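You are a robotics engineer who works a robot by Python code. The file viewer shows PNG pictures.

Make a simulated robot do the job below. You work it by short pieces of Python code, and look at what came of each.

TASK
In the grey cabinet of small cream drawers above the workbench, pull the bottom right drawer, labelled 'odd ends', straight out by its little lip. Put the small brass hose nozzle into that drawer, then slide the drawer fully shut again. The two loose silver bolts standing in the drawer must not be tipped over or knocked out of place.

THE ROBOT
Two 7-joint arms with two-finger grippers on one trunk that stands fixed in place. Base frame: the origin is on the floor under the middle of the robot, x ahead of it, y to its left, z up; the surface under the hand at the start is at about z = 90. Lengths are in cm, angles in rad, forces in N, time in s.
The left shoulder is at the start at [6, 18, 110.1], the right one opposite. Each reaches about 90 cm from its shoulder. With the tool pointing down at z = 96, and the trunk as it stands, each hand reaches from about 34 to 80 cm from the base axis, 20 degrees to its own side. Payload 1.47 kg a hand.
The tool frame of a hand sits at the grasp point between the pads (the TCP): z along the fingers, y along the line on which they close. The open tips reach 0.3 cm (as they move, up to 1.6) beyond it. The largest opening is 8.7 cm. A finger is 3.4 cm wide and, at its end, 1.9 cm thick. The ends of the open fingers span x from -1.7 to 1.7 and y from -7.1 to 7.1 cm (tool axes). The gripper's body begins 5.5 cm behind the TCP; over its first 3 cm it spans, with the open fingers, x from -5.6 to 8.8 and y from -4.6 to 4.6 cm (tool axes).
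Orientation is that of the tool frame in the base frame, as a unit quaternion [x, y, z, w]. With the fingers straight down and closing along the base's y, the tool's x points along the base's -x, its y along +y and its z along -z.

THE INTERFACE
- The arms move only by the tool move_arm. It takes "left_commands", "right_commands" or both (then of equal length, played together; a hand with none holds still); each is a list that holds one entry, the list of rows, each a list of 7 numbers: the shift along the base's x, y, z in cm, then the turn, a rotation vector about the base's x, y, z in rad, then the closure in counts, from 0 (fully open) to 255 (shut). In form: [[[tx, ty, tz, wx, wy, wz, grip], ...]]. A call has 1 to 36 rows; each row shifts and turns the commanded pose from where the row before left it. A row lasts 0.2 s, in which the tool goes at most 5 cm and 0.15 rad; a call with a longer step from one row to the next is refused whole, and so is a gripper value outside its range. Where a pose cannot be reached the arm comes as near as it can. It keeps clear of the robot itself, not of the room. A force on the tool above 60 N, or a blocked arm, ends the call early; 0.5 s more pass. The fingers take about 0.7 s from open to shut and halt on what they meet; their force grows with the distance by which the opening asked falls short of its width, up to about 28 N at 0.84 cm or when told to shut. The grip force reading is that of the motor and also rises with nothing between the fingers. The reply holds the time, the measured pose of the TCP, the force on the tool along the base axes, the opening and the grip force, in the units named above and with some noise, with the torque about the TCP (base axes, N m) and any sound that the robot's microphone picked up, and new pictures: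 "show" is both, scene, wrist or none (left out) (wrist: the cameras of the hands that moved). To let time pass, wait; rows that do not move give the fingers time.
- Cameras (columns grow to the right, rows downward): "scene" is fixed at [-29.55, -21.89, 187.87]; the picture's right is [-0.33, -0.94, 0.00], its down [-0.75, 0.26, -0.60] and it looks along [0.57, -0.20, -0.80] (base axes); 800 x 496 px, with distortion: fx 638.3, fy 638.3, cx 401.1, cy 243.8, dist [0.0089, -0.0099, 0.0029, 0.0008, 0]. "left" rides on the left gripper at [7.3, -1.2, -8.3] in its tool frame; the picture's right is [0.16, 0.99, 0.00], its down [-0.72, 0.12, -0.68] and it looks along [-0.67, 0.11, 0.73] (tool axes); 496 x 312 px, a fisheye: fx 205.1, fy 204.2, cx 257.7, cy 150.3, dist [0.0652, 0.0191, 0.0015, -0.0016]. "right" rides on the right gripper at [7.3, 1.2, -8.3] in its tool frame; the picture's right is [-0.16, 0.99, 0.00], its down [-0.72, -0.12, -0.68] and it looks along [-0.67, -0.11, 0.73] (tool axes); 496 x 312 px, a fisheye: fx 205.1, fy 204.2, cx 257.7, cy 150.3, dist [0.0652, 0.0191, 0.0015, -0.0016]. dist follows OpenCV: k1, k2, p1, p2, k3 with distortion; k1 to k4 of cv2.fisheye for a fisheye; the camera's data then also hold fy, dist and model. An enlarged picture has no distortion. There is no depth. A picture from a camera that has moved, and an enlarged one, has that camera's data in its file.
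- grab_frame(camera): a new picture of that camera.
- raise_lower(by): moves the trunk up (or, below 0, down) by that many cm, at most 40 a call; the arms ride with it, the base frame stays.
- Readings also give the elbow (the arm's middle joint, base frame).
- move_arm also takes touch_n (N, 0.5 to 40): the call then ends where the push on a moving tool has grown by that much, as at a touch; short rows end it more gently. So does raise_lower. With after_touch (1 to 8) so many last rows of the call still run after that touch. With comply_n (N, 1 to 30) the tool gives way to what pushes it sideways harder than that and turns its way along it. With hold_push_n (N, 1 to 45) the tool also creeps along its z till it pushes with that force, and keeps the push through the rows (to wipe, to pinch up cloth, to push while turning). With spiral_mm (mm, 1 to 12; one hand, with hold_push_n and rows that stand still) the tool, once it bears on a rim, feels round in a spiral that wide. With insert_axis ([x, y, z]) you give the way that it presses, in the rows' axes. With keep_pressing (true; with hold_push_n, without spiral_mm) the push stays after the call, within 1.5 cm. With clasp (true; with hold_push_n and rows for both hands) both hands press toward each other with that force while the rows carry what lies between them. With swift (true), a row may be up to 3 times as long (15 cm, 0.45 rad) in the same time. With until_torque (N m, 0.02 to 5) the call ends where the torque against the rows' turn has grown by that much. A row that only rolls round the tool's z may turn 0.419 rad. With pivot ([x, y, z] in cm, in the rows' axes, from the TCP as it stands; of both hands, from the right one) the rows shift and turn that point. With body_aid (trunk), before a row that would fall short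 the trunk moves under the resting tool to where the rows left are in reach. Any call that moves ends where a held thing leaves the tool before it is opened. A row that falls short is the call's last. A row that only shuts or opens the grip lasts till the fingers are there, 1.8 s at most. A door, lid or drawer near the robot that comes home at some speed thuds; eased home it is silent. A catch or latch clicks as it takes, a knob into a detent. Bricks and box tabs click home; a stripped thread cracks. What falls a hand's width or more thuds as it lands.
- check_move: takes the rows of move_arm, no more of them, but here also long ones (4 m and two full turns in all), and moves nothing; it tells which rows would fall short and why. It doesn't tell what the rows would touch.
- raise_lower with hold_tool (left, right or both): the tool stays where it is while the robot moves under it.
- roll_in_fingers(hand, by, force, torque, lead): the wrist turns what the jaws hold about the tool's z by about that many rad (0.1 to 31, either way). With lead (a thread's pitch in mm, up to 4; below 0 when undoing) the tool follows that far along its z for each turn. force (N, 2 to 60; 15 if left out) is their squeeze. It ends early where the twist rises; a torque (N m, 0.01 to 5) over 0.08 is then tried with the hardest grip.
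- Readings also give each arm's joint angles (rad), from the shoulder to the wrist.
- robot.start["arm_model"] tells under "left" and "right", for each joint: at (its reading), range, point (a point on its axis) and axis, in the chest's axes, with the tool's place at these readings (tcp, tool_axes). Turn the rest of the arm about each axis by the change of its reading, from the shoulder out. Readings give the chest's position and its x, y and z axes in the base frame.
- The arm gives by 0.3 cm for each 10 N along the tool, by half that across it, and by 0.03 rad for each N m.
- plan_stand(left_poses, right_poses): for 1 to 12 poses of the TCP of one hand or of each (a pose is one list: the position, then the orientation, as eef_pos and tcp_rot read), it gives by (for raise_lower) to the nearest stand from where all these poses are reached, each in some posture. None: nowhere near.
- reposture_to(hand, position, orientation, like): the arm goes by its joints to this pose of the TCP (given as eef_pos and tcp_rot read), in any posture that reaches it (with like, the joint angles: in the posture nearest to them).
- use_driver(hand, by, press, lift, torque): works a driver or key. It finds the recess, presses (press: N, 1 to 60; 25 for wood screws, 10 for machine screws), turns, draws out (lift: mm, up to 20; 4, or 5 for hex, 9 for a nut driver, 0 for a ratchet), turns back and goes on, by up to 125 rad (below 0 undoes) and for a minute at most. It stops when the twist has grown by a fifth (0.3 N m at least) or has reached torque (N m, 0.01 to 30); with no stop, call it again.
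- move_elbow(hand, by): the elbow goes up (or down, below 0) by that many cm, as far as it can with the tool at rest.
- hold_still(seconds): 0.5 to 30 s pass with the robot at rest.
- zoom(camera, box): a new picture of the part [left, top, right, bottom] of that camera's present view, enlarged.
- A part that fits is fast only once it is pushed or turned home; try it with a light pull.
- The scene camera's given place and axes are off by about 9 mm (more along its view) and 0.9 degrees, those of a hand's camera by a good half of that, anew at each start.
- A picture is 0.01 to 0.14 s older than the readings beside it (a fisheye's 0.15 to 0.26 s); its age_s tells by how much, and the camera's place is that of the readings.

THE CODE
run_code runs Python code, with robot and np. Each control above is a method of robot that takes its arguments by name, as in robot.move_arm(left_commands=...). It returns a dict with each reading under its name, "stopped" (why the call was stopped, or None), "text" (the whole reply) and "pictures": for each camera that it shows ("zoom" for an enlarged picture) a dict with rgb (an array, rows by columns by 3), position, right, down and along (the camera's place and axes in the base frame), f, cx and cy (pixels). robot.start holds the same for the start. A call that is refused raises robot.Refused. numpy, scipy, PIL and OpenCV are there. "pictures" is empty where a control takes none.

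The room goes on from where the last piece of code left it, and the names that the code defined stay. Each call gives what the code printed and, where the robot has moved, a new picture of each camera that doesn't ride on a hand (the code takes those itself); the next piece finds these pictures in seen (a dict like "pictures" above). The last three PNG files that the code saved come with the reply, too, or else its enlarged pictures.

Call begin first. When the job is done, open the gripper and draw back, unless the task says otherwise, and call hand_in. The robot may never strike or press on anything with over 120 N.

Request:
begin()

```text
The code runs in /workdir/runs/start0.
t: 0.0
left_eef_pos: [46.45, -0.8, 121.91]
left_tcp_rot: [0.0, 1.0, -0.001, -0.001]
left_force: [1.3, 0.1, -0.4]
left_torque: [-0.03, 0.0, 0.04]
left_width: 8.66
left_gripper_force: 0.1
left_joint angles: [-0.592, 0.38, 0.024, 1.59, -0.298, 1.388, 0.703]
left_elbow: [19.82, 19.98, 143.83]
right_eef_pos: [18.78, -56.16, 124.72]
right_tcp_rot: [0.0, 1.0, 0.0, 0.0]
right_force: [-0.6, -0.3, -0.7]
right_torque: [0.01, -0.01, -0.01]
right_width: 8.68
right_gripper_force: 0.1
right_joint angles: [0.887, -0.251, -0.147, 1.669, -0.215, 1.421, -1.035]
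right_elbow: [2.0, -26.71, 145.28]
trunk travel left (down, up): [-10.0, 13.0]
chest position: [2.96, -0.05, 110.03]
chest axes: [[1.0, 0.0, 0.0], [0.0, 1.0, 0.0], [0.0, 0.0, 1.0]]
at 0 s; pictures: scene
```

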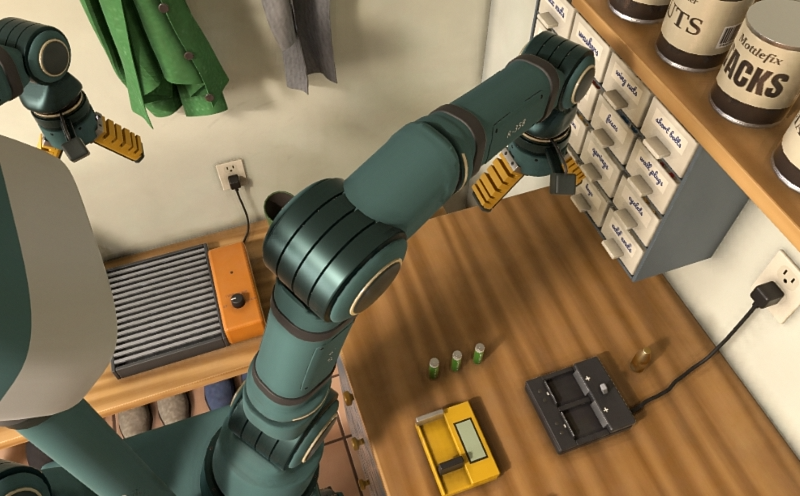

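```python
from PIL import Image
import cv2
print(robot.start.keys())
print({k:(v if k not in('pictures',) else None) for k,v in robot.start.items() if k!='text'})
def save(p,name,scale=1):
    im=Image.fromarray(p['rgb'])
    if scale!=1: im=im.resize((int(im.width*scale),int(im.height*scale)),Image.LANCZOS)
    im.save(name)
z=robot.zoom(camera='scene',box=[520,120,780,400])
print(z['text'])
print({k:v for k,v in z['pictures']['zoom'].items() if k!='rgb'})
save(z['pictures']['zoom'],'z1.png')
r=robot.grab_frame(camera='right'); save(r['pictures']['right'],'r.png',2)
print({k:v for k,v in r['pictures']['right'].items() if k!='rgb'})
l=robot.grab_frame(camera='left'); save(l['pictures']['left'],'l.png',2)
```

```text
dict_keys(['stopped', 'text', 't', 'left_eef_pos', 'left_tcp_rot', 'left_force', 'left_torque', 'left_width', 'left_gripper_force', 'left_joint angles', 'left_elbow', 'right_eef_pos', 'right_tcp_rot', 'right_force', 'right_torque', 'right_width', 'right_gripper_force', 'right_joint angles', 'right_elbow', 'trunk travel left (down, up)', 'chest position', 'chest axes', 'pictures', 'arm_model'])
{'stopped': None, 't': 0.0, 'left_eef_pos': [46.45, -0.8, 121.91], 'left_tcp_rot': [0.0, 1.0, -0.001, -0.001], 'left_force': [1.3, 0.1, -0.4], 'left_torque': [-0.03, 0.0, 0.04], 'left_width': 8.66, 'left_gripper_force': 0.1, 'left_joint angles': [-0.592, 0.38, 0.024, 1.59, -0.298, 1.388, 0.703], 'left_elbow': [19.82, 19.98, 143.83], 'right_eef_pos': [18.78, -56.16, 124.72], 'right_tcp_rot': [0.0, 1.0, 0.0, 0.0], 'right_force': [-0.6, -0.3, -0.7], 'right_torque': [0.01, -0.01, -0.01], 'right_width': 8.68, 'right_gripper_force': 0.1, 'right_joint angles': [0.887, -0.251, -0.147, 1.669, -0.215, 1.421, -1.035], 'right_elbow': [2.0, -26.71, 145.28], 'trunk travel left (down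, up)': [-10.0, 13.0], 'chest position': [2.96, -0.05, 110.03], 'chest axes': [[1.0, 0.0, 0.0], [0.0, 1.0, 0.0], [0.0, 0.0, 1.0]], 'pictures': None, 'arm_model': {'left': {'at': [-0.59149, 0.38031, 0.02513, 1.59034, -0.2981, 1.38736, 0.70267], 'range': [[-2.25147, 2.25147], [-1.46608, 2.05949], [-2.56563, 2.56563], [0.03491, 2.56563], [-2.86234, 2.86234], [-2.00713, 2.00713], [-3.00197, 3.00197]], 'point': [[3.0, 12.29, -15.56], [3.0, 17.97, 0.0], [6.36, 19.32, 10.3], [17.05, 20.11, 33.72], [26.33, 13.69, 35.29], [43.48, -0.82, 31.12], [43.48, -0.82, 24.12]], 'axis': [[0.0, 0.3429, 0.9394], [0.5576, 0.7798, -0.2846], [-0.3081, -0.124, -0.9433], [0.5768, 0.7641, -0.2888], [-0.7504, 0.6353, 0.1823], [0.6462, 0.7632, 0.0], [-0.0001, 0.0001, 1.0]], 'slides': [False, False, False, False, False, False, False], 'tcp': [43.48, -0.82, 11.88], 'tool_axes': [[-1.0, -0.0001, -0.0001], [-0.0001, 1.0, -0.0001], [0.0001, -0.0001, -1.0]]}, 'right': {'at': [0.8861, -0.25185, -0.14713, 1.66871, -0.2152, 1.42052, -1.03411], 'range': [[-2.25147, 2.25147], [-1.46608, 2.05949], [-2.56563, 2.56563], [0.03491, 2.56563], [-2.86234, 2.86234], [-2.00713, 2.00713], [-3.00197, 3.00197]], 'point': [[3.0, -12.29, -15.56], [3.0, -17.97, 0.0], [1.28, -19.62, 10.66], [-0.89, -26.72, 35.32], [4.14, -36.73, 37.33], [15.68, -56.15, 33.91], [15.68, -56.15, 26.91]], 'axis': [[0.0, 0.3429, -0.9394], [0.7746, 0.5941, 0.2169], [-0.1576, -0.1507, 0.9759], [0.856, 0.4719, 0.2111], [0.5054, -0.8498, -0.1498], [0.8595, 0.5112, 0.0], [-0.0001, 0.0, -1.0]], 'slides': [False, False, False, False, False, False, False], 'tcp': [15.68, -56.15, 14.67], 'tool_axes': [[-1.0, 0.0001, 0.0001], [0.0001, 1.0, 0.0], [-0.0001, 0.0, -1.0]]}}}
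1.78 times; it has an f, cx and cy of its own
{'position': array([-29.55, -21.89, 187.87]), 'right': array([-0.3289, -0.9444,  0.    ]), 'down': array([-0.7525,  0.2621, -0.6042]), 'along': array([ 0.5706, -0.1987, -0.7968]), 'f': 1138.5, 'cx': 78.3, 'cy': 221.6, 'age_s': 0.076}
{'position': array([ 11.22, -54.95, 133.04]), 'right': array([ 1.578e-01,  9.874e-01, -4.000e-04]), 'down': array([ 0.7244, -0.1155,  0.6796]), 'along': array([ 0.671 , -0.1075, -0.7336]), 'f': 205.1, 'cx': 257.7, 'cy': 150.3, 'fy': 204.2, 'dist': array([ 0.0652,  0.0191,  0.0015, -0.0016]), 'model': 'fisheye', 'age_s': 0.192}
at 0 s; pictures: z1.png, r.png, l.png
```

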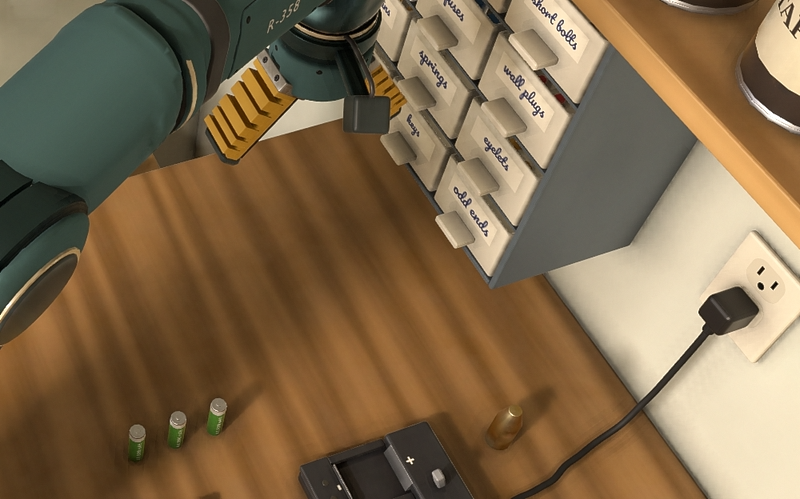

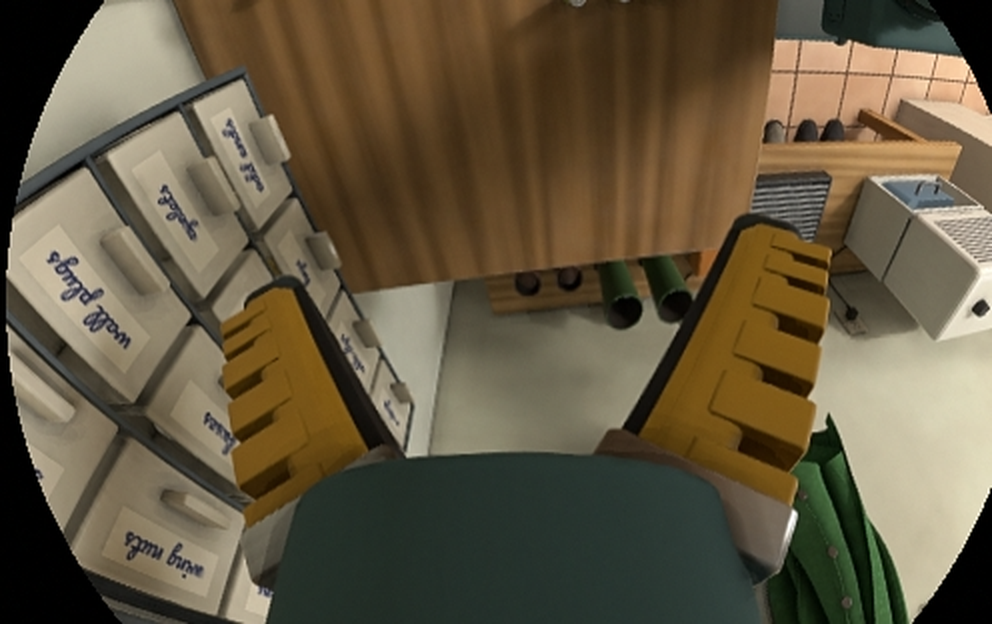

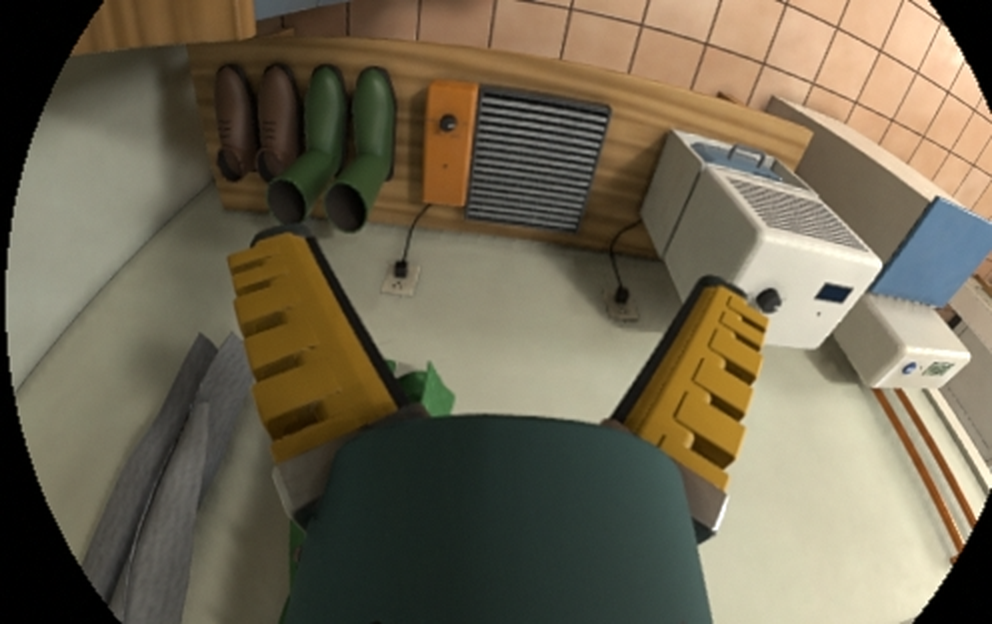

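```python
from scipy.spatial.transform import Rotation as Rot
def ray(p,u,v):
    f=p['f']; fy=p.get('fy',f)
    if p.get('model')=='fisheye':
        K=np.array([[f,0,p['cx']],[0,fy,p['cy']],[0,0,1.]])
        xd=(u-p['cx'])/f; yd=(v-p['cy'])/fy
        td=np.hypot(xd,yd); k=np.array(p['dist']); th=td
        for _ in range(30):
            g=th*(1+k[0]*th**2+k[1]*th**4+k[2]*th**6+k[3]*th**8)-td
            dg=1+3*k[0]*th**2+5*k[1]*th**4+7*k[2]*th**6+9*k[3]*th**8
            th-=g/dg
        d=np.array([np.sin(th)*xd/max(td,1e-9),np.sin(th)*yd/max(td,1e-9),np.cos(th)])
    elif 'dist' in p and p['dist'] is not None and len(p['dist']):
        K=np.array([[f,0,p['cx']],[0,fy,p['cy']],[0,0,1.]])
        x,y=cv2.undistortPoints(np.array([[[u,v]]],float),K,np.array(p['dist'],float))[0,0]
        d=np.array([x,y,1.])
    else:
        d=np.array([(u-p['cx'])/f,(v-p['cy'])/fy,1.])
    w=d[0]*np.array(p['right'])+d[1]*np.array(p['down'])+d[2]*np.array(p['along'])
    return np.array(p['position'],float),w/np.linalg.norm(w)
def proj(p,X):
    X=np.array(X,float)-p['position']
    c=np.array([X@p['right'],X@p['down'],X@p['along']])
    f=p['f']; fy=p.get('fy',f)
    if p.get('model')=='fisheye':
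        r=np.hypot(c[0],c[1]); th=np.arctan2(r,c[2]); k=p['dist']
        td=th*(1+k[0]*th**2+k[1]*th**4+k[2]*th**6+k[3]*th**8)
        return np.array([p['cx']+f*td*c[0]/r,p['cy']+fy*td*c[1]/r])
    x,y=c[0]/c[2],c[1]/c[2]
    if 'dist' in p and p['dist'] is not None and len(p['dist']):
        k1,k2,p1,p2,k3=p['dist']; r2=x*x+y*y; s=1+k1*r2+k2*r2*r2+k3*r2**3
        x,y=x*s+2*p1*x*y+p2*(r2+2*x*x),y*s+p1*(r2+2*y*y)+2*p2*x*y
    return np.array([p['cx']+f*x,p['cy']+fy*y])
def onplane(p,u,v,ax,val):
    o,d=ray(p,u,v); return o+d*(val-o[ax])/d[ax]
def tri(obs):
    A=np.zeros((3,3));b=np.zeros(3);rs=[]
    for p,u,v in obs:
        o,d=ray(p,u,v); M=np.eye(3)-np.outer(d,d); A+=M; b+=M@o; rs.append((o,M))
    X=np.linalg.solve(A,b)
    return X,[round(float(np.linalg.norm(M@(X-o))),2) for o,M in rs]
np.set_printoptions(precision=2,suppress=True)
S0=robot.start['pictures']['scene']; R0=r['pictures']['right']; Z1=z['pictures']['zoom']
zs=robot.zoom(camera='scene',box=[580,200,700,290])['pictures']['zoom']; save(zs,'z2.png')
zn=robot.zoom(camera='scene',box=[590,325,710,400])['pictures']['zoom']; save(zn,'z3.png')
zr=robot.zoom(camera='right',box=[70,15,190,135])['pictures']['zoom']; save(zr,'z4.png')
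for q in (zs,zn,zr): print(q['rgb'].shape,{k:v for k,v in q.items() if k!='rgb'})
print(onplane(S0,640,365,2,90))
```

```text
(499, 800, 3) {'position': array([-29.55, -21.89, 187.87]), 'right': array([-0.33, -0.94,  0.  ]), 'down': array([-0.75,  0.26, -0.6 ]), 'along': array([ 0.57, -0.2 , -0.8 ]), 'f': 3538.1, 'cx': -921.6, 'cy': 244.4, 'age_s': 0.076}
(499, 800, 3) {'position': array([-29.55, -21.89, 187.87]), 'right': array([-0.33, -0.94,  0.  ]), 'down': array([-0.75,  0.26, -0.6 ]), 'along': array([ 0.57, -0.2 , -0.8 ]), 'f': 4252.6, 'cx': -1252.7, 'cy': -536.5, 'age_s': 0.076}
(496, 496, 3) {'position': array([ 11.22, -54.95, 133.04]), 'right': array([ 0.16,  0.99, -0.  ]), 'down': array([ 0.72, -0.12,  0.68]), 'along': array([ 0.67, -0.11, -0.73]), 'f': 484.2, 'cx': 660.8, 'cy': 505.8, 'age_s': 0.192}
[  3.31 -75.77  90.  ]
at 0 s; pictures: z2.png, z3.png, z4.png
```

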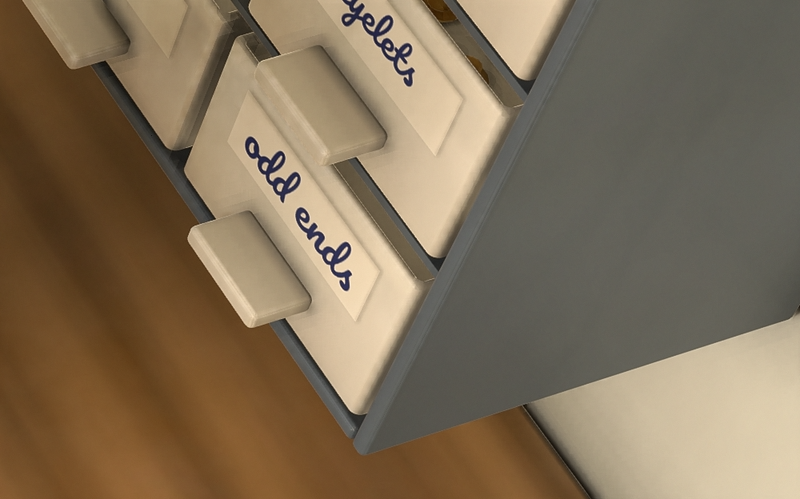

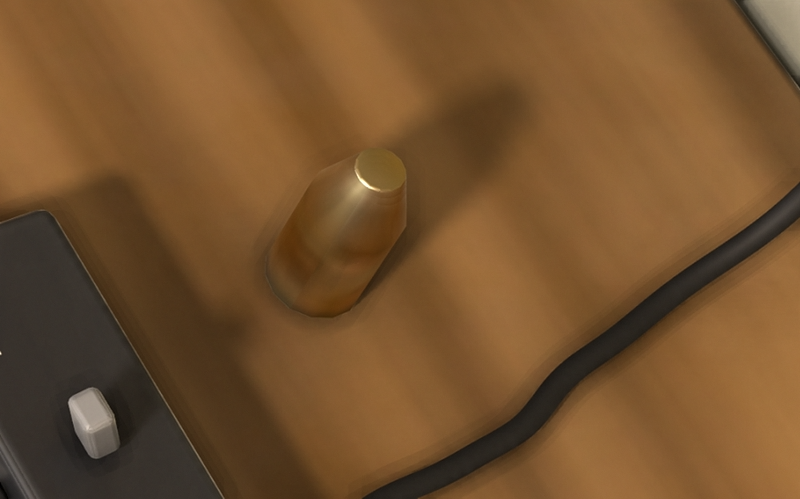

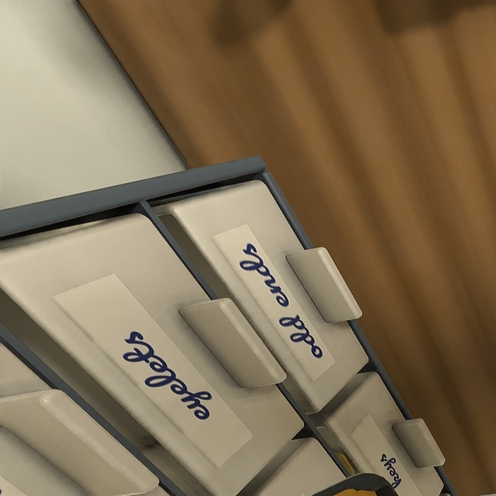

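```python
pts={'lip near out':((250,323),(322,249)),'lip far out':((190,232),(359,314)),'lip near root':((310,305),(287,256)),'lip far root':((249,211),(334,320)),
'cab corner':((362,453),(262,158)),'eyelet near out':((326,163),(228,299)),'eyelet far out':((258,66),(283,374)),'eyelet near root':((386,143),(181,308)),
'drawer top near':((425,283),(168,207)),'drawer bot near':((360,414),(262,181)),'drawer bot far':((185,170),(368,361)),'label tn':((380,273),(212,236)),'label bn':((358,320),(248,224))}
for k,(a,b) in pts.items(): print(k,*tri([(zs,*a),(zr,*b)]))
print('nozzle base',onplane(zn,318,268,2,90))
o,d=ray(zn,380,170); B=onplane(zn,318,268,2,90)
t=((B-o)[:2]@d[:2])/(d[:2]@d[:2]); print('top',o+d*t)
for nm,uv in {'bat1':(434,375),'bat2':(456,368),'bat3':(478,360),'wall':(665,277),'wall2':(795,445),'benchedge':(345,365),'benchedge2':(385,490),'charger':(597,357),'far edge':(450,212)}.items(): print(nm,onplane(S0,*uv,2,90))
```

```text
lip near out [ 15.61 -73.27 105.71] [0.09, 0.09]
lip far out [ 18.9  -73.12 105.99] [0.08, 0.08]
lip near root [ 15.61 -75.23 105.74] [0.11, 0.11]
lip far root [ 19.17 -75.21 105.58] [0.09, 0.09]
cab corner [ 11.72 -75.23 103.45] [0.01, 0.01]
eyelet near out [ 15.5  -73.23 113.14] [0.01, 0.01]
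eyelet far out [ 18.6  -72.73 113.83] [0.06, 0.06]
eyelet near root [ 15.4  -74.93 113.51] [0.07, 0.07]
drawer top near [ 12.46 -75.24 110.63] [0.03, 0.03]
drawer bot near [ 12.56 -75.43 104.16] [0.0, 0.0]
drawer bot far [ 22.25 -75.48 104.06] [0.17, 0.17]
label tn [ 13.74 -75.01 109.68] [0.06, 0.06]
label bn [ 13.85 -75.16 107.18] [0.0, 0.0]
nozzle base [  3.4  -75.38  90.  ]
top [  3.43 -75.36  95.21]
bat1 [ 12.9  -42.46  90.  ]
bat2 [ 12.88 -46.4   90.  ]
bat3 [ 13.03 -50.46  90.  ]
wall [ 17.3  -89.83  90.  ]
wall2 [-16.27 -91.06  90.  ]
benchedge [ 19.52 -28.99  90.  ]
benchedge2 [ -1.97 -28.95  90.  ]
charger [  6.97 -69.71  90.  ]
far edge [ 44.86 -58.16  90.  ]
at 0 s; pictures: none, as the robot has not moved
```

```python
last=dict(robot.start)
def upd(r):
    global last
    for k,v in r.items():
        if k not in('pictures',): last[k]=v
    return r
def Rm(x,z):
    z=np.array(z,float);z/=np.linalg.norm(z);x=np.array(x,float);x-=z*(x@z);x/=np.linalg.norm(x)
    return Rot.from_matrix(np.column_stack([x,np.cross(z,x),z]))
def Rb(a):  # pointing at -y, tilted down by a deg, camera on top
    a=np.radians(a); return Rm([0,-np.sin(a),np.cos(a)],[0,-np.cos(a),-np.sin(a)])
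def Ra(a):
    a=np.radians(a); return Rm([-1,0,0],[0,-np.cos(a),-np.sin(a)])
cmdP=np.array(last['right_eef_pos'],float); cmdR=Rot.from_quat(last['right_tcp_rot']); cmdG=0
def rows_to(P0,R0_,P,R,g,step=2.5,rstep=0.1,n=None):
    d=np.array(P,float)-P0; w=(R*R0_.inv()).as_rotvec()
    if n is None: n=max(1,int(np.ceil(max(np.linalg.norm(d)/step,np.linalg.norm(w)/rstep))))
    return [[*map(float,d/n),*map(float,w/n),g] for _ in range(n)]
for nm,R in (('b0',Rb(0)),('b15',Rb(15)),('b30',Rb(30)),('a0',Ra(0))):
    P1=np.array([17.3,-58,118.]);P2=np.array([17.3,-66,105.5]);P3=np.array([17.3,-74,105.5]);P4=np.array([17.3,-60,105.5])
    rows=rows_to(cmdP,cmdR,P1,R,0,5,0.15)+rows_to(P1,R,P2,R,0,5)+rows_to(P2,R,P3,R,0,5)+rows_to(P3,R,P4,R,0,5)
    c=robot.check_move(right_commands=[rows]); print(nm,len(rows),c['text'])
print(c.keys())
```

```text
b0 22 right hand would fall short: row 13, 14, 22 (row 13: joint 4 at its end (1 is at the shoulder); short by 0.3 cm and 0.07 rad; the last pose is in reach with the trunk moved by 10.0 cm; with body_aid the robot looks for a place from which the rows are in reach)
b15 22 right hand would fall short: row 22 (row 22: joint 4 at its end (1 is at the shoulder); short by 1.6 cm and 0.0 rad; the last pose is in reach with the trunk moved by -10.0 cm; with body_aid the robot looks for a place from which the rows are in reach)
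b30 21 every row is in reach
a0 19 right hand would fall short: row 10, 11, 19 (row 10: joint 4 at its end (1 is at the shoulder); short by 0.4 cm and 0.07 rad; the last pose is in reach with the trunk moved by 10.0 cm; with body_aid the robot looks for a place from which the rows are in reach)
dict_keys(['stopped', 'text', 'right hand would fall short', 'pictures'])
at 0 s; pictures: scene
```

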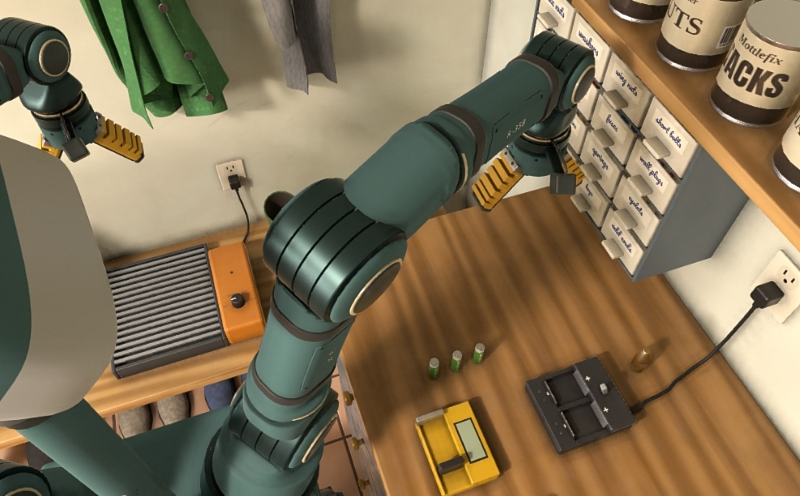

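```python
def brief(r):
    print('t',r.get('t'),'stop',r.get('stopped'),'pos',r.get('right_eef_pos'),'F',r.get('right_force'),'T',r.get('right_torque'),'w',r.get('right_width'),'gf',r.get('right_gripper_force'),'elbow',r.get('right_elbow'))
    for line in r['text'].split('\n'):
        if not line.startswith(('t:','left_','right_','trunk travel','chest')): print('   ',line)
def play(rows,show='none',**kw):
    global cmdP,cmdR,cmdG
    r=upd(robot.move_arm(right_commands=[rows],show=show,**kw))
    if r['stopped'] or 'short' in r['text']:
        cmdP=np.array(r['right_eef_pos'],float); cmdR=Rot.from_quat(r['right_tcp_rot'])
    else:
        for w in rows:
            cmdP=cmdP+np.array(w[:3]); cmdR=Rot.from_rotvec(w[3:6])*cmdR
    cmdG=rows[-1][6]
    brief(r); return r
def go(P,R=None,g=None,step=2.0,rstep=0.08,n=None,still=0,**kw):
    R=cmdR if R is None else R; g=cmdG if g is None else g
    rows=rows_to(cmdP,cmdR,P,R,g,step,rstep,n)+[[0,0,0,0,0,0,g]]*still
    return play(rows,**kw)
def shot(name=None,scale=2):
    p=robot.grab_frame(camera='right')['pictures']['right']
    if name: save(p,name,scale)
    return p
def zoom(cam,box,name=None):
    p=robot.zoom(camera=cam,box=[int(round(b)) for b in box])['pictures']['zoom']
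    if name: save(p,name)
    return p
r=go([17.3,-60,116],Rb(35),0,still=2)
print(r['right_joint angles'],r['chest position'],(Rot.from_quat(r['right_tcp_rot'])*cmdR.inv()).as_rotvec())
V1=shot('v1.png')
```

```text
t 5.2 stop None pos [17.25, -60.01, 116.01] F [0.6, -0.2, 0.1] T [0.03, -0.03, 0.02] w 8.68 gf 0.0 elbow [-0.15, -22.47, 145.82]
    right joints allow a turn about the tool's z of: [4.189, -1.745]
[0.944, -0.386, -0.066, 2.372, -1.759, 0.56, -1.208] [2.99, 0.04, 110.15] [ 0.01 -0.   -0.  ]
at 5 s; pictures: scene, v1.png
```

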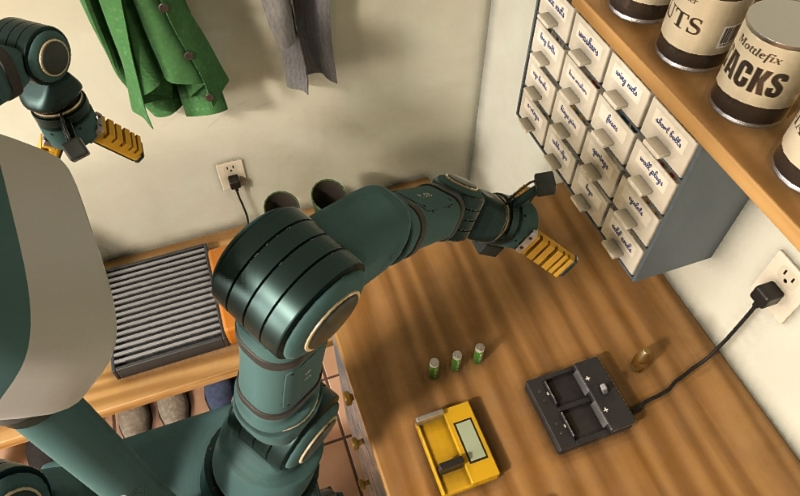

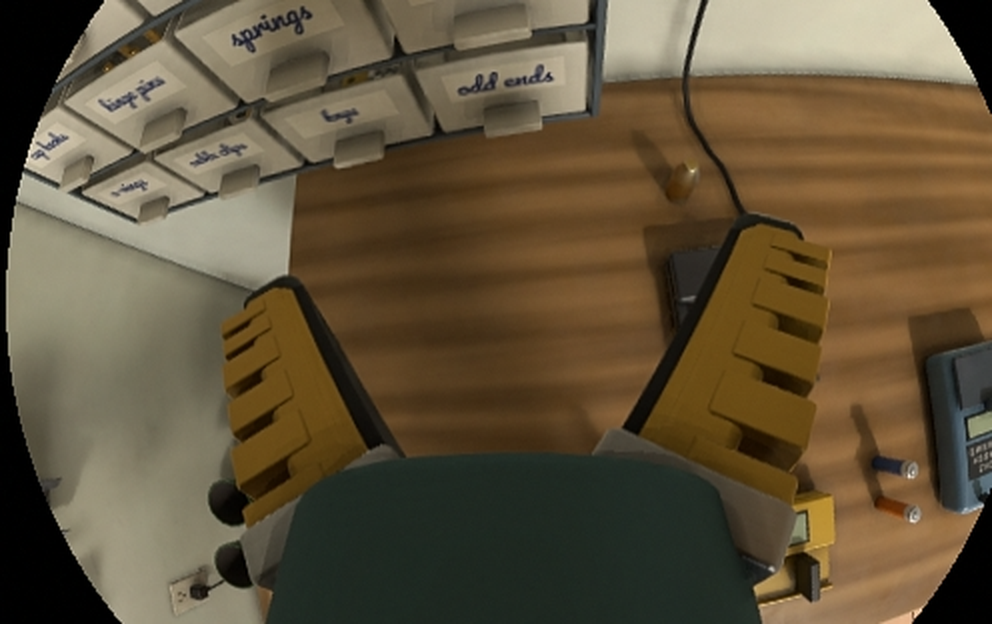

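```python
def zoomat(cam,ref,X,half,name=None,asp=1.6):
    c=proj(ref,X); W,H=(800,496) if cam=='scene' else (496,312)
    hx=half*asp; 
    l=np.clip(c[0]-hx,0,W-2*hx); t=np.clip(c[1]-half,0,H-2*half)
    return zoom(cam,[l,t,l+2*hx,t+2*half],name)
LIP=np.array([17.3,-74,105.7])
A1=zoomat('right',V1,[17.3,-75,107],36,'a1.png')
r=go([17.3,-67,107],Rb(20),0,still=2)
V2=shot('v2.png')
A2=zoomat('right',V2,[17.3,-75,107],60,'a2.png')
print(A1['rgb'].shape,A2['rgb'].shape)
```

```text
t 6.9 stop None pos [17.33, -67.01, 107.01] F [0.7, 0.1, -0.1] T [-0.02, -0.01, 0.0] w 8.68 gf 0.1 elbow [7.97, -34.61, 142.82]
    right joints allow a turn about the tool's z of: [3.316, -2.618]
(496, 496, 3) (496, 496, 3)
at 7 s; pictures: scene, a1.png, v2.png, a2.png
```

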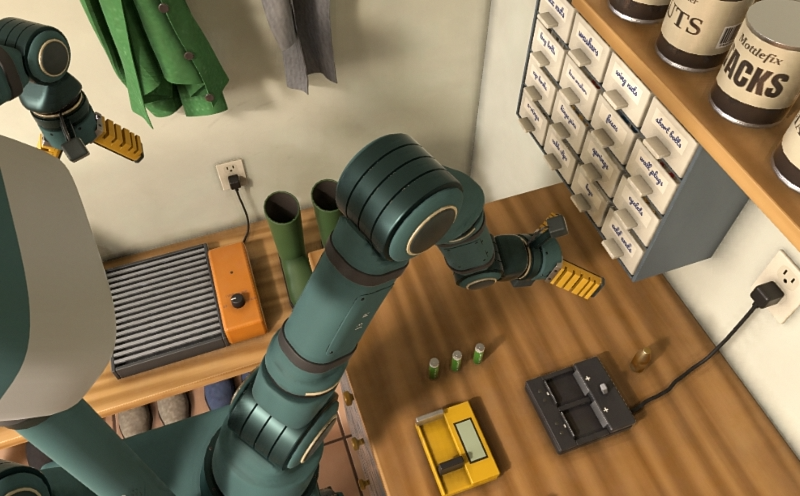

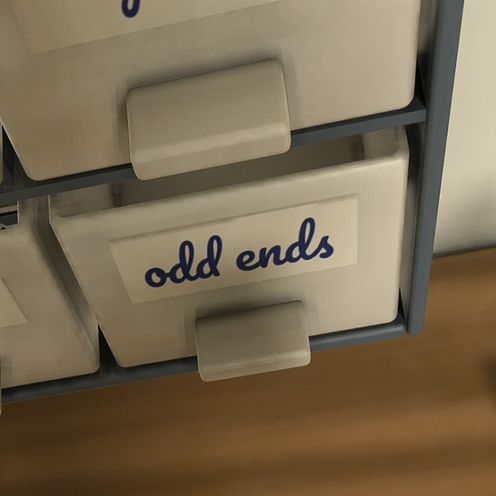

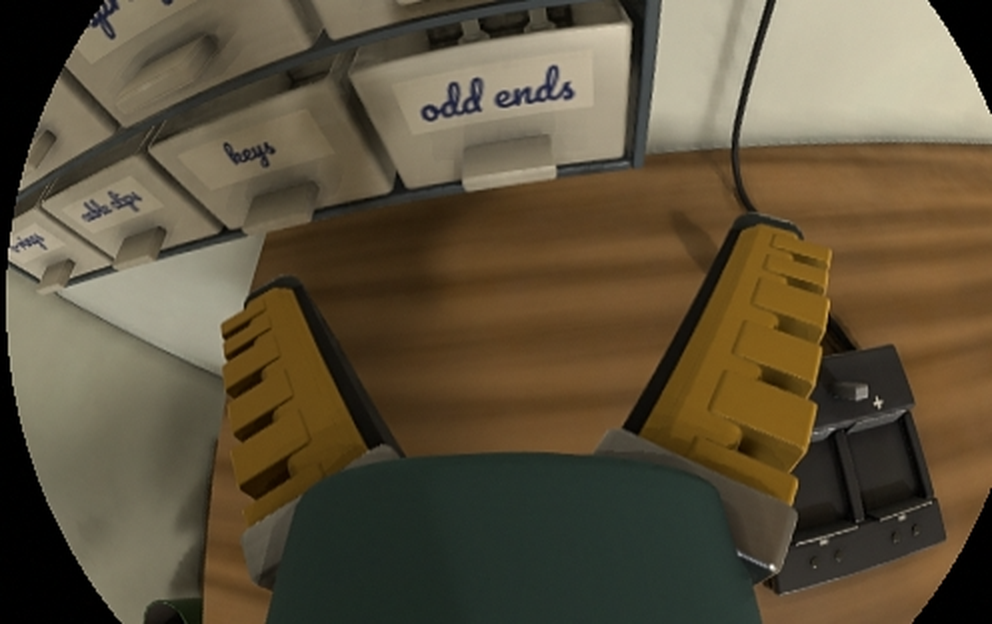

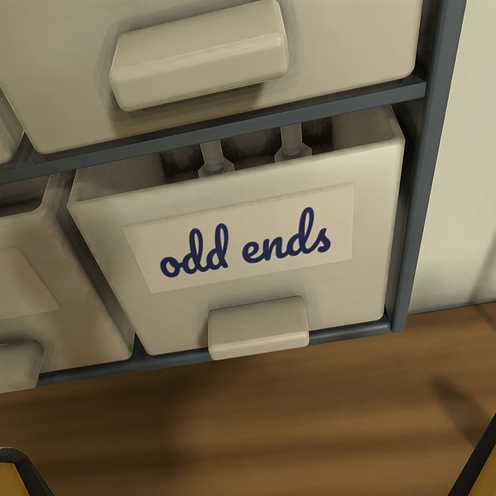

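```python
r=go([11.5,-67,107],Rb(20),0,still=2)
V3=shot()
A3=zoomat('right',V3,[17.3,-75,107],60,'a3.png')
r=go([23,-67,107],Rb(20),0,still=2)
V4=shot()
A4=zoomat('right',V4,[17.3,-75,107],60,'a4.png')
r=go([17.3,-67,107],Rb(20),110,still=4)
V5=shot('v5.png')
```

```text
t 8.9 stop None pos [11.64, -67.0, 106.94] F [0.2, 0.3, -0.1] T [0.0, -0.01, 0.01] w 8.68 gf 0.0 elbow [6.02, -33.16, 143.22]
    right joints allow a turn about the tool's z of: [4.712, -2.793]
t 10.7 stop None pos [23.14, -67.15, 107.03] F [-0.8, -0.3, 0.2] T [0.0, 0.0, 0.01] w 8.68 gf 0.0 elbow [11.43, -35.14, 141.84]
    right joints allow a turn about the tool's z of: [3.316, -2.618]
t 12.1 stop None pos [17.42, -67.0, 106.9] F [-0.2, 0.1, 0.5] T [-0.03, 0.0, 0.01] w 5.13 gf 3.8 elbow [8.62, -34.56, 142.45]
    right joints allow a turn about the tool's z of: [3.316, -2.618]
at 12 s; pictures: scene, a3.png, a4.png, v5.png
```

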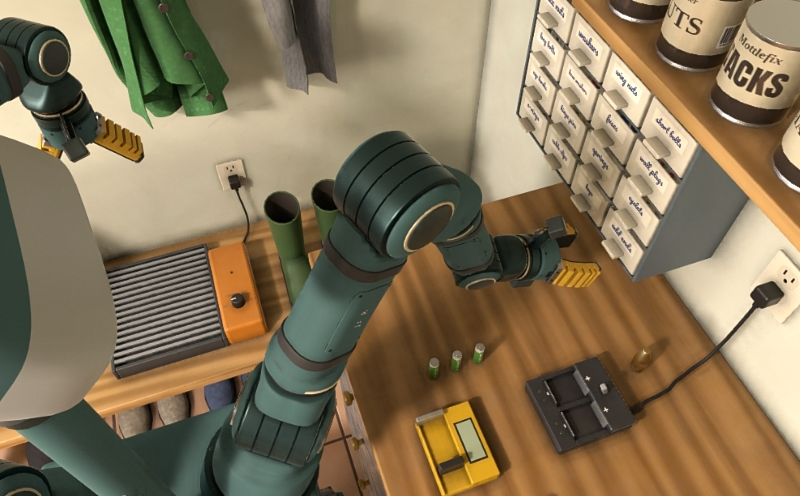

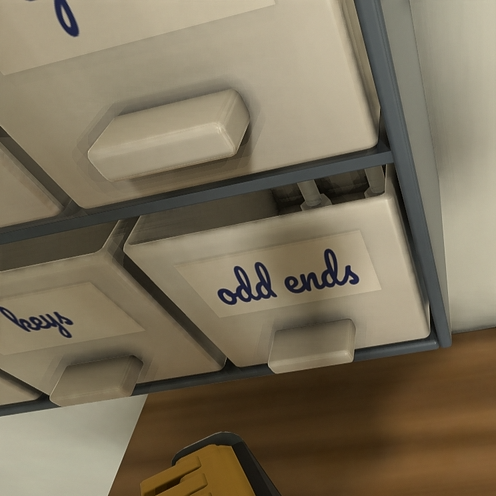

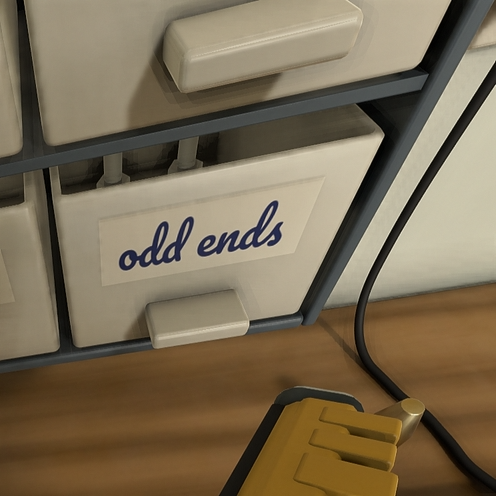

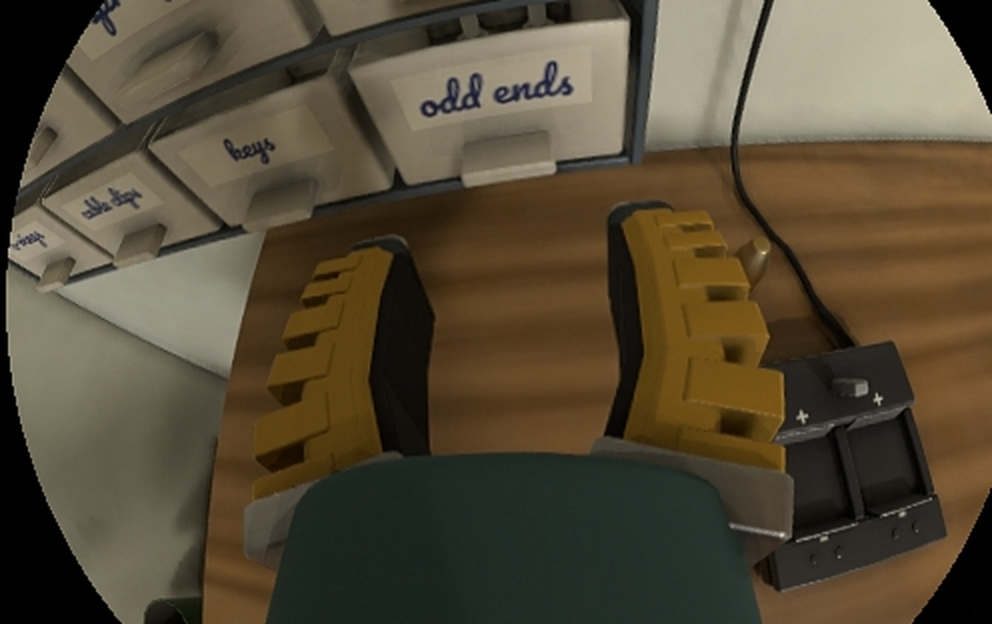

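```python
from scipy.optimize import least_squares
obs={
'TL':[(A1,109,239),(A2,122,225),(A3,176,264),(A4,98,219),(zr,311,382)],
'TR':[(A1,357,194),(A2,354,182),(A3,358,229),(A4,323,177),(zr,212,236)],
'BR':[(A1,357,263),(A2,352,259),(A3,381,289),(A4,295,251),(zr,248,224)],
'BL':[(A1,132,304),(A2,151,294),(A3,218,318),(A4,102,287),(zr,335,361)],
'boltL':[(A2,215,165),(A3,315,199),(A4,114,178)],
'boltR':[(A2,293,148),(A3,377,187),(A4,186,164)],
'lipRootL':[(A1,196,319),(A2,208,311),(A3,274,333),(A4,146,306)],
'lipRootR':[(A1,303,301),(A2,302,296),(A3,352,319),(A4,235,289)],
'lipOutBL':[(A1,203,381),(A2,212,360),(A3,273,374),(A4,154,349)],
'lipOutBR':[(A1,310,363),(A2,309,345),(A3,352,361),(A4,248,333)],
}
for k,o in obs.items(): print(k,*tri(o))
def rect(p,ax,val,ur,vr,res=40):
    # rectified picture of a plane; ax=1: u=-x, v=-z ; ax=2: u=-x, v=+y
    us=np.arange(ur[1],ur[0],-1/res)
    vs=np.arange(vr[1],vr[0],-1/res) if ax==1 else np.arange(vr[0],vr[1],1/res)
    U,Vv=np.meshgrid(us,vs)
    X=np.stack([U,np.full_like(U,val),Vv],-1) if ax==1 else np.stack([U,Vv,np.full_like(U,val)],-1)
    X=X-p['position']; c=np.stack([X@p['right'],X@p['down'],X@p['along']],-1)
    f=p['f'];fy=p.get('fy',f)
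    if p.get('model')=='fisheye':
        r_=np.hypot(c[...,0],c[...,1]); th=np.arctan2(r_,c[...,2]); k=p['dist']
        td=th*(1+k[0]*th**2+k[1]*th**4+k[2]*th**6+k[3]*th**8)
        mx=p['cx']+f*td*c[...,0]/r_; my=p['cy']+fy*td*c[...,1]/r_
    else:
        mx=p['cx']+f*c[...,0]/c[...,2]; my=p['cy']+fy*c[...,1]/c[...,2]
    return cv2.remap(p['rgb'],mx.astype(np.float32),my.astype(np.float32),cv2.INTER_CUBIC)
ims=[rect(p,1,-75.2,(10,24),(102,112),30) for p in (A1,A2,A3,A4,zr,zs)]
Image.fromarray(np.vstack([np.hstack(ims[:3]),np.hstack(ims[3:])])).save('rect.png')
F1=zoom('right',[150,80,350,280],'f1.png')
```

```text
TL [ 21.03 -75.22 109.11] [0.21, 0.05, 0.24, 0.12, 0.47]
TR [ 13.93 -75.05 109.15] [0.18, 0.13, 0.26, 0.05, 0.39]
BR [ 13.94 -74.91 106.81] [0.19, 0.16, 0.23, 0.06, 0.43]
BL [ 21.04 -74.96 106.75] [0.2, 0.11, 0.26, 0.13, 0.56]
boltL [ 19.09 -86.04 104.92] [0.05, 0.05, 0.02]
boltR [ 15.18 -85.74 105.05] [0.17, 0.1, 0.08]
lipRootL [ 19.23 -74.57 105.75] [0.03, 0.06, 0.09, 0.02]
lipRootR [ 15.73 -74.65 105.7 ] [0.05, 0.09, 0.05, 0.09]
lipOutBL [ 19.22 -72.62 105.31] [0.05, 0.06, 0.05, 0.05]
lipOutBR [ 15.72 -72.6  105.37] [0.06, 0.1, 0.04, 0.08]
at 12 s; pictures: rect.png, f1.png
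```

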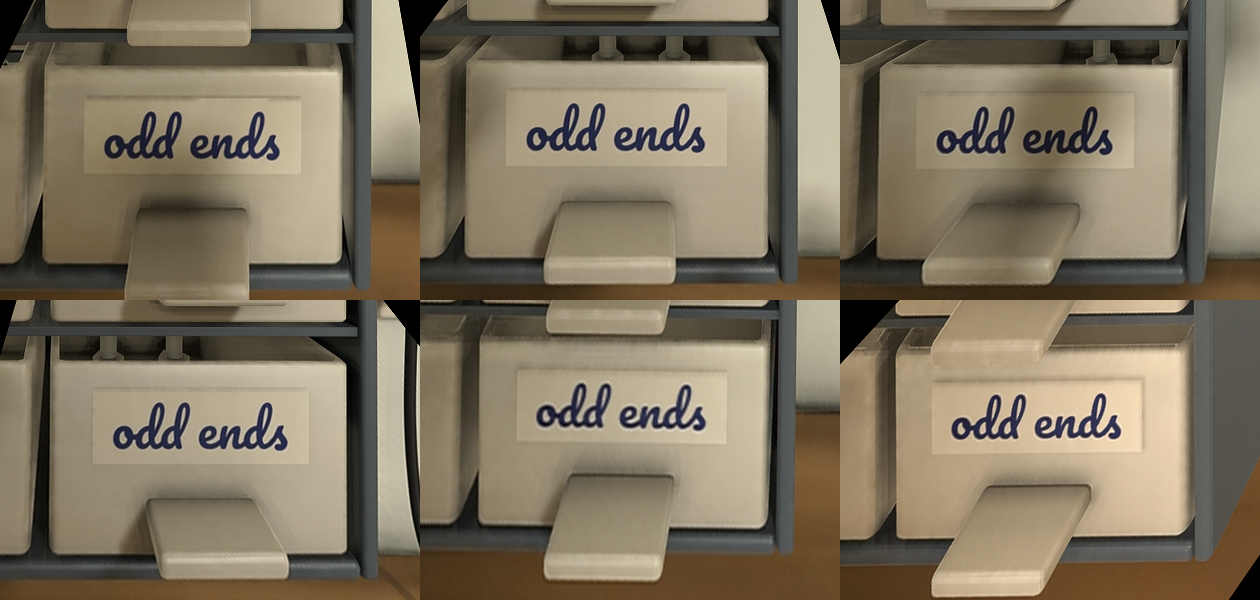

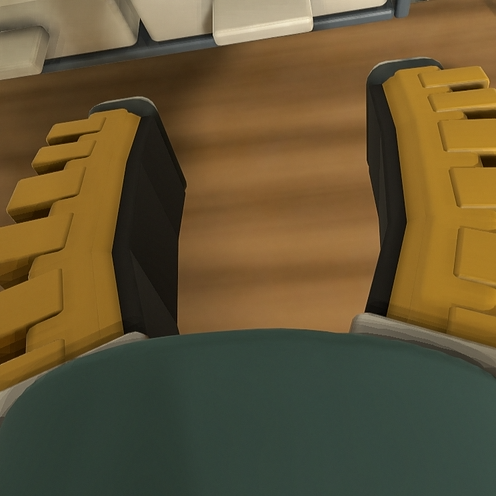

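```python
HE=np.zeros(6)
def corr(p,he=None,extra=None):
    he=HE if he is None else he
    q=dict(p); M=np.column_stack([p['right'],p['down'],p['along']])
    e=np.zeros(6) if extra is None else extra
    q['position']=np.array(p['position'])+M@(he[:3]+e[:3])
    M2=M@Rot.from_rotvec(he[3:]+e[3:]).as_matrix()
    q['right'],q['down'],q['along']=M2.T
    return q
def ba(obs,verbose=True):
    keys=list(obs); views=[]
    for k in keys:
        for p,u,v in obs[k]:
            if not any(p is w for w in views): views.append(p)
    vi=lambda p:[i for i,w in enumerate(views) if w is p][0]
    X0=np.array([tri(obs[k])[0] for k in keys]); nv=len(views)
    def res(x):
        he=x[:6]; E=x[6:6+6*nv].reshape(nv,6); X=x[6+6*nv:].reshape(-1,3)
        out=list(he[:3]/0.35)+list(he[3:]/0.007)+list((E[:,:3]/0.05).ravel())+list((E[:,3:]/0.002).ravel())
        C=[corr(p,he,E[i]) for i,p in enumerate(views)]
        for j,k in enumerate(keys):
            for p,u,v in obs[k]:
                out+=list((proj(C[vi(p)],X[j])-[u,v])/1.5)
        return np.array(out)
    s=least_squares(res,np.r_[np.zeros(6+6*nv),X0.ravel()],loss='soft_l1',f_scale=2)
    cov=np.linalg.inv(s.jac.T@s.jac); sd=np.sqrt(np.diag(cov))
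    X=s.x[6+6*nv:].reshape(-1,3); SD=sd[6+6*nv:].reshape(-1,3)
    if verbose:
        print('he',s.x[:3],np.degrees(s.x[3:6]),'sd',sd[:3],np.degrees(sd[3:6]),'rms',np.sqrt(np.mean(s.fun**2)))
        for k,x,d in zip(keys,X,SD): print(k,x,d)
    return s.x[:6],dict(zip(keys,X))
HE,PT=ba(obs)
ims=[rect(corr(p),1,PT['TL'][1],(10,24),(102,112),30) for p in (A1,A2,A3,A4,zr)]
ims.append(rect(zs,1,PT['TL'][1],(10,24),(102,112),30))
Image.fromarray(np.vstack([np.hstack(ims[:3]),np.hstack(ims[3:])])).save('rect.png')
Image.fromarray(np.vstack([rect(corr(p),1,PT['TL'][1],(8,58),(100,114),22) for p in (V1,V2,V4)])).save('rect2.png')
```

```text
he [ 0.18 -0.12  0.09] [0.28 0.2  0.43] sd [0.17 0.12 0.28] [0.31 0.28 0.32] rms 0.46983815144253965
TL [ 20.62 -74.99 109.26] [0.16 0.17 0.22]
TR [ 13.67 -74.82 109.29] [0.15 0.17 0.23]
BR [ 13.68 -74.65 107.01] [0.15 0.18 0.24]
BL [ 20.64 -74.76 106.94] [0.16 0.18 0.23]
boltL [ 18.67 -86.19 104.97] [0.17 0.36 0.25]
boltR [ 14.76 -85.89 105.1 ] [0.17 0.35 0.25]
lipRootL [ 18.9  -74.76 105.76] [0.15 0.19 0.24]
lipRootR [ 15.4  -74.78 105.73] [0.15 0.19 0.24]
lipOutBL [ 18.9  -72.8  105.32] [0.15 0.18 0.25]
lipOutBR [ 15.41 -72.74 105.39] [0.15 0.18 0.25]
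at 12 s; pictures: rect.png, rect2.png
```

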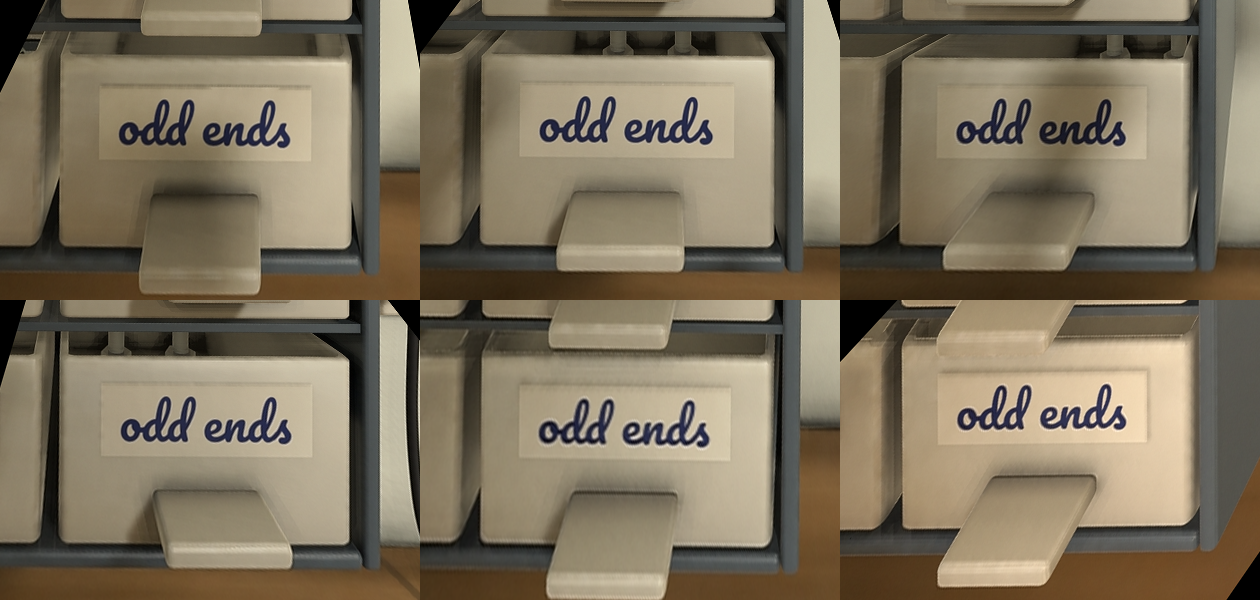

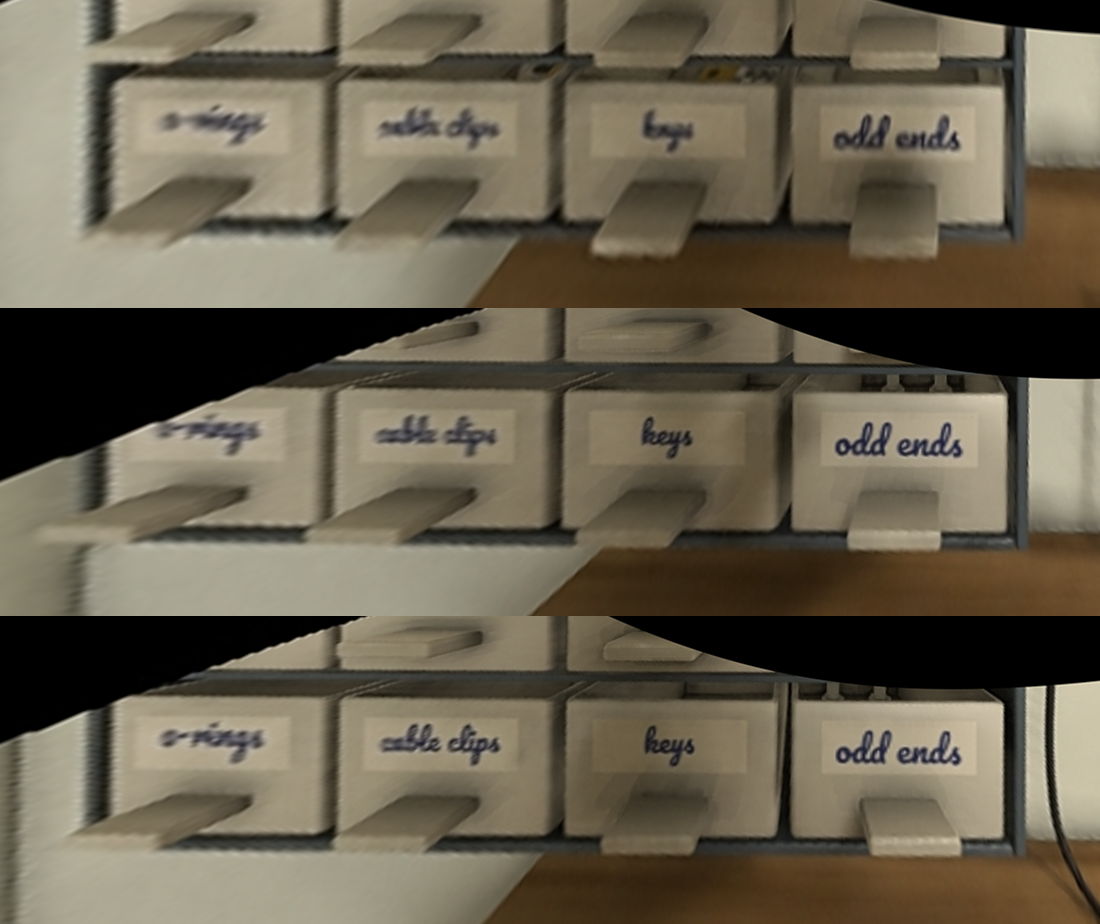

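```python
def toolpt(p,u,v,xv,P=None,R=None):
    P=np.array(last['right_eef_pos']) if P is None else P; R=Rot.from_quat(last['right_tcp_rot']) if R is None else R
    o,d=ray(p,u,v); o=R.inv().apply(o-P); d=R.inv().apply(d)
    return o+d*(xv-o[0])/d[0]
for nm,uv,xv in (('Ltip',(140,117),1.5),('Lkink',(113,250),1.7),('Lbase',(125,333),1.7),('Rtip',(383,85),1.5),('Rkink',(405,225),1.7),('Rbase',(388,315),1.7),('Ltip end',(130,97),1.2),('Rtip end',(395,60),1.2),('Ltip in top',(156,106),1.2),('Rtip in top',(368,76),1.2),('Ltip in bottom',(186,185),-1.2),('Rtip in bottom',(367,160),-1.2)):
    print(nm,toolpt(F1,*uv,xv),toolpt(corr(F1),*uv,xv))
r=go(cmdP,None,150,still=3); F2=zoom('right',[150,80,350,280],'f2.png')
r=go(cmdP,None,255,still=4); F3=zoom('right',[150,80,350,280],'f3.png')
ZS=zoom('scene',[520,210,640,310],'f4.png')
```

```text
Ltip [ 1.5  -2.9   0.18] [ 1.5  -2.69  0.44]
Lkink [ 1.7  -2.31 -4.01] [ 1.7  -2.12 -3.8 ]
Lbase [ 1.7  -1.7  -5.51] [ 1.7  -1.51 -5.31]
Rtip [1.5  3.   0.15] [1.5  3.25 0.33]
Rkink [ 1.7   2.52 -4.09] [ 1.7   2.73 -3.93]
Rbase [ 1.7   1.97 -5.54] [ 1.7   2.17 -5.38]
Ltip end [ 1.2  -3.67  1.69] [ 1.2  -3.46  1.98]
Rtip end [1.2  3.61 1.68] [1.2  3.87 1.87]
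Ltip in top [ 1.2  -2.78  1.05] [ 1.2  -2.56  1.32]
Rtip in top [1.2  2.82 1.09] [1.2  3.07 1.29]
Ltip in bottom [-1.2  -2.57  0.4 ] [-1.2  -2.36  0.65]
Rtip in bottom [-1.2   2.69  0.57] [-1.2   2.93  0.76]
t 13.5 stop None pos [17.43, -67.0, 106.9] F [0.0, -0.5, 0.4] T [-0.01, 0.0, 0.02] w 3.79 gf 4.0 elbow [8.62, -34.56, 142.45]
    right joints allow a turn about the tool's z of: [3.316, -2.618]
t 15.1 stop None pos [17.43, -67.0, 106.9] F [0.3, 0.9, 0.7] T [-0.01, -0.02, 0.02] w 0.0 gf 18.7 elbow [8.62, -34.56, 142.45]
    right joints allow a turn about the tool's z of: [3.316, -2.618]
at 15 s; pictures: scene, f2.png, f3.png, f4.png
```

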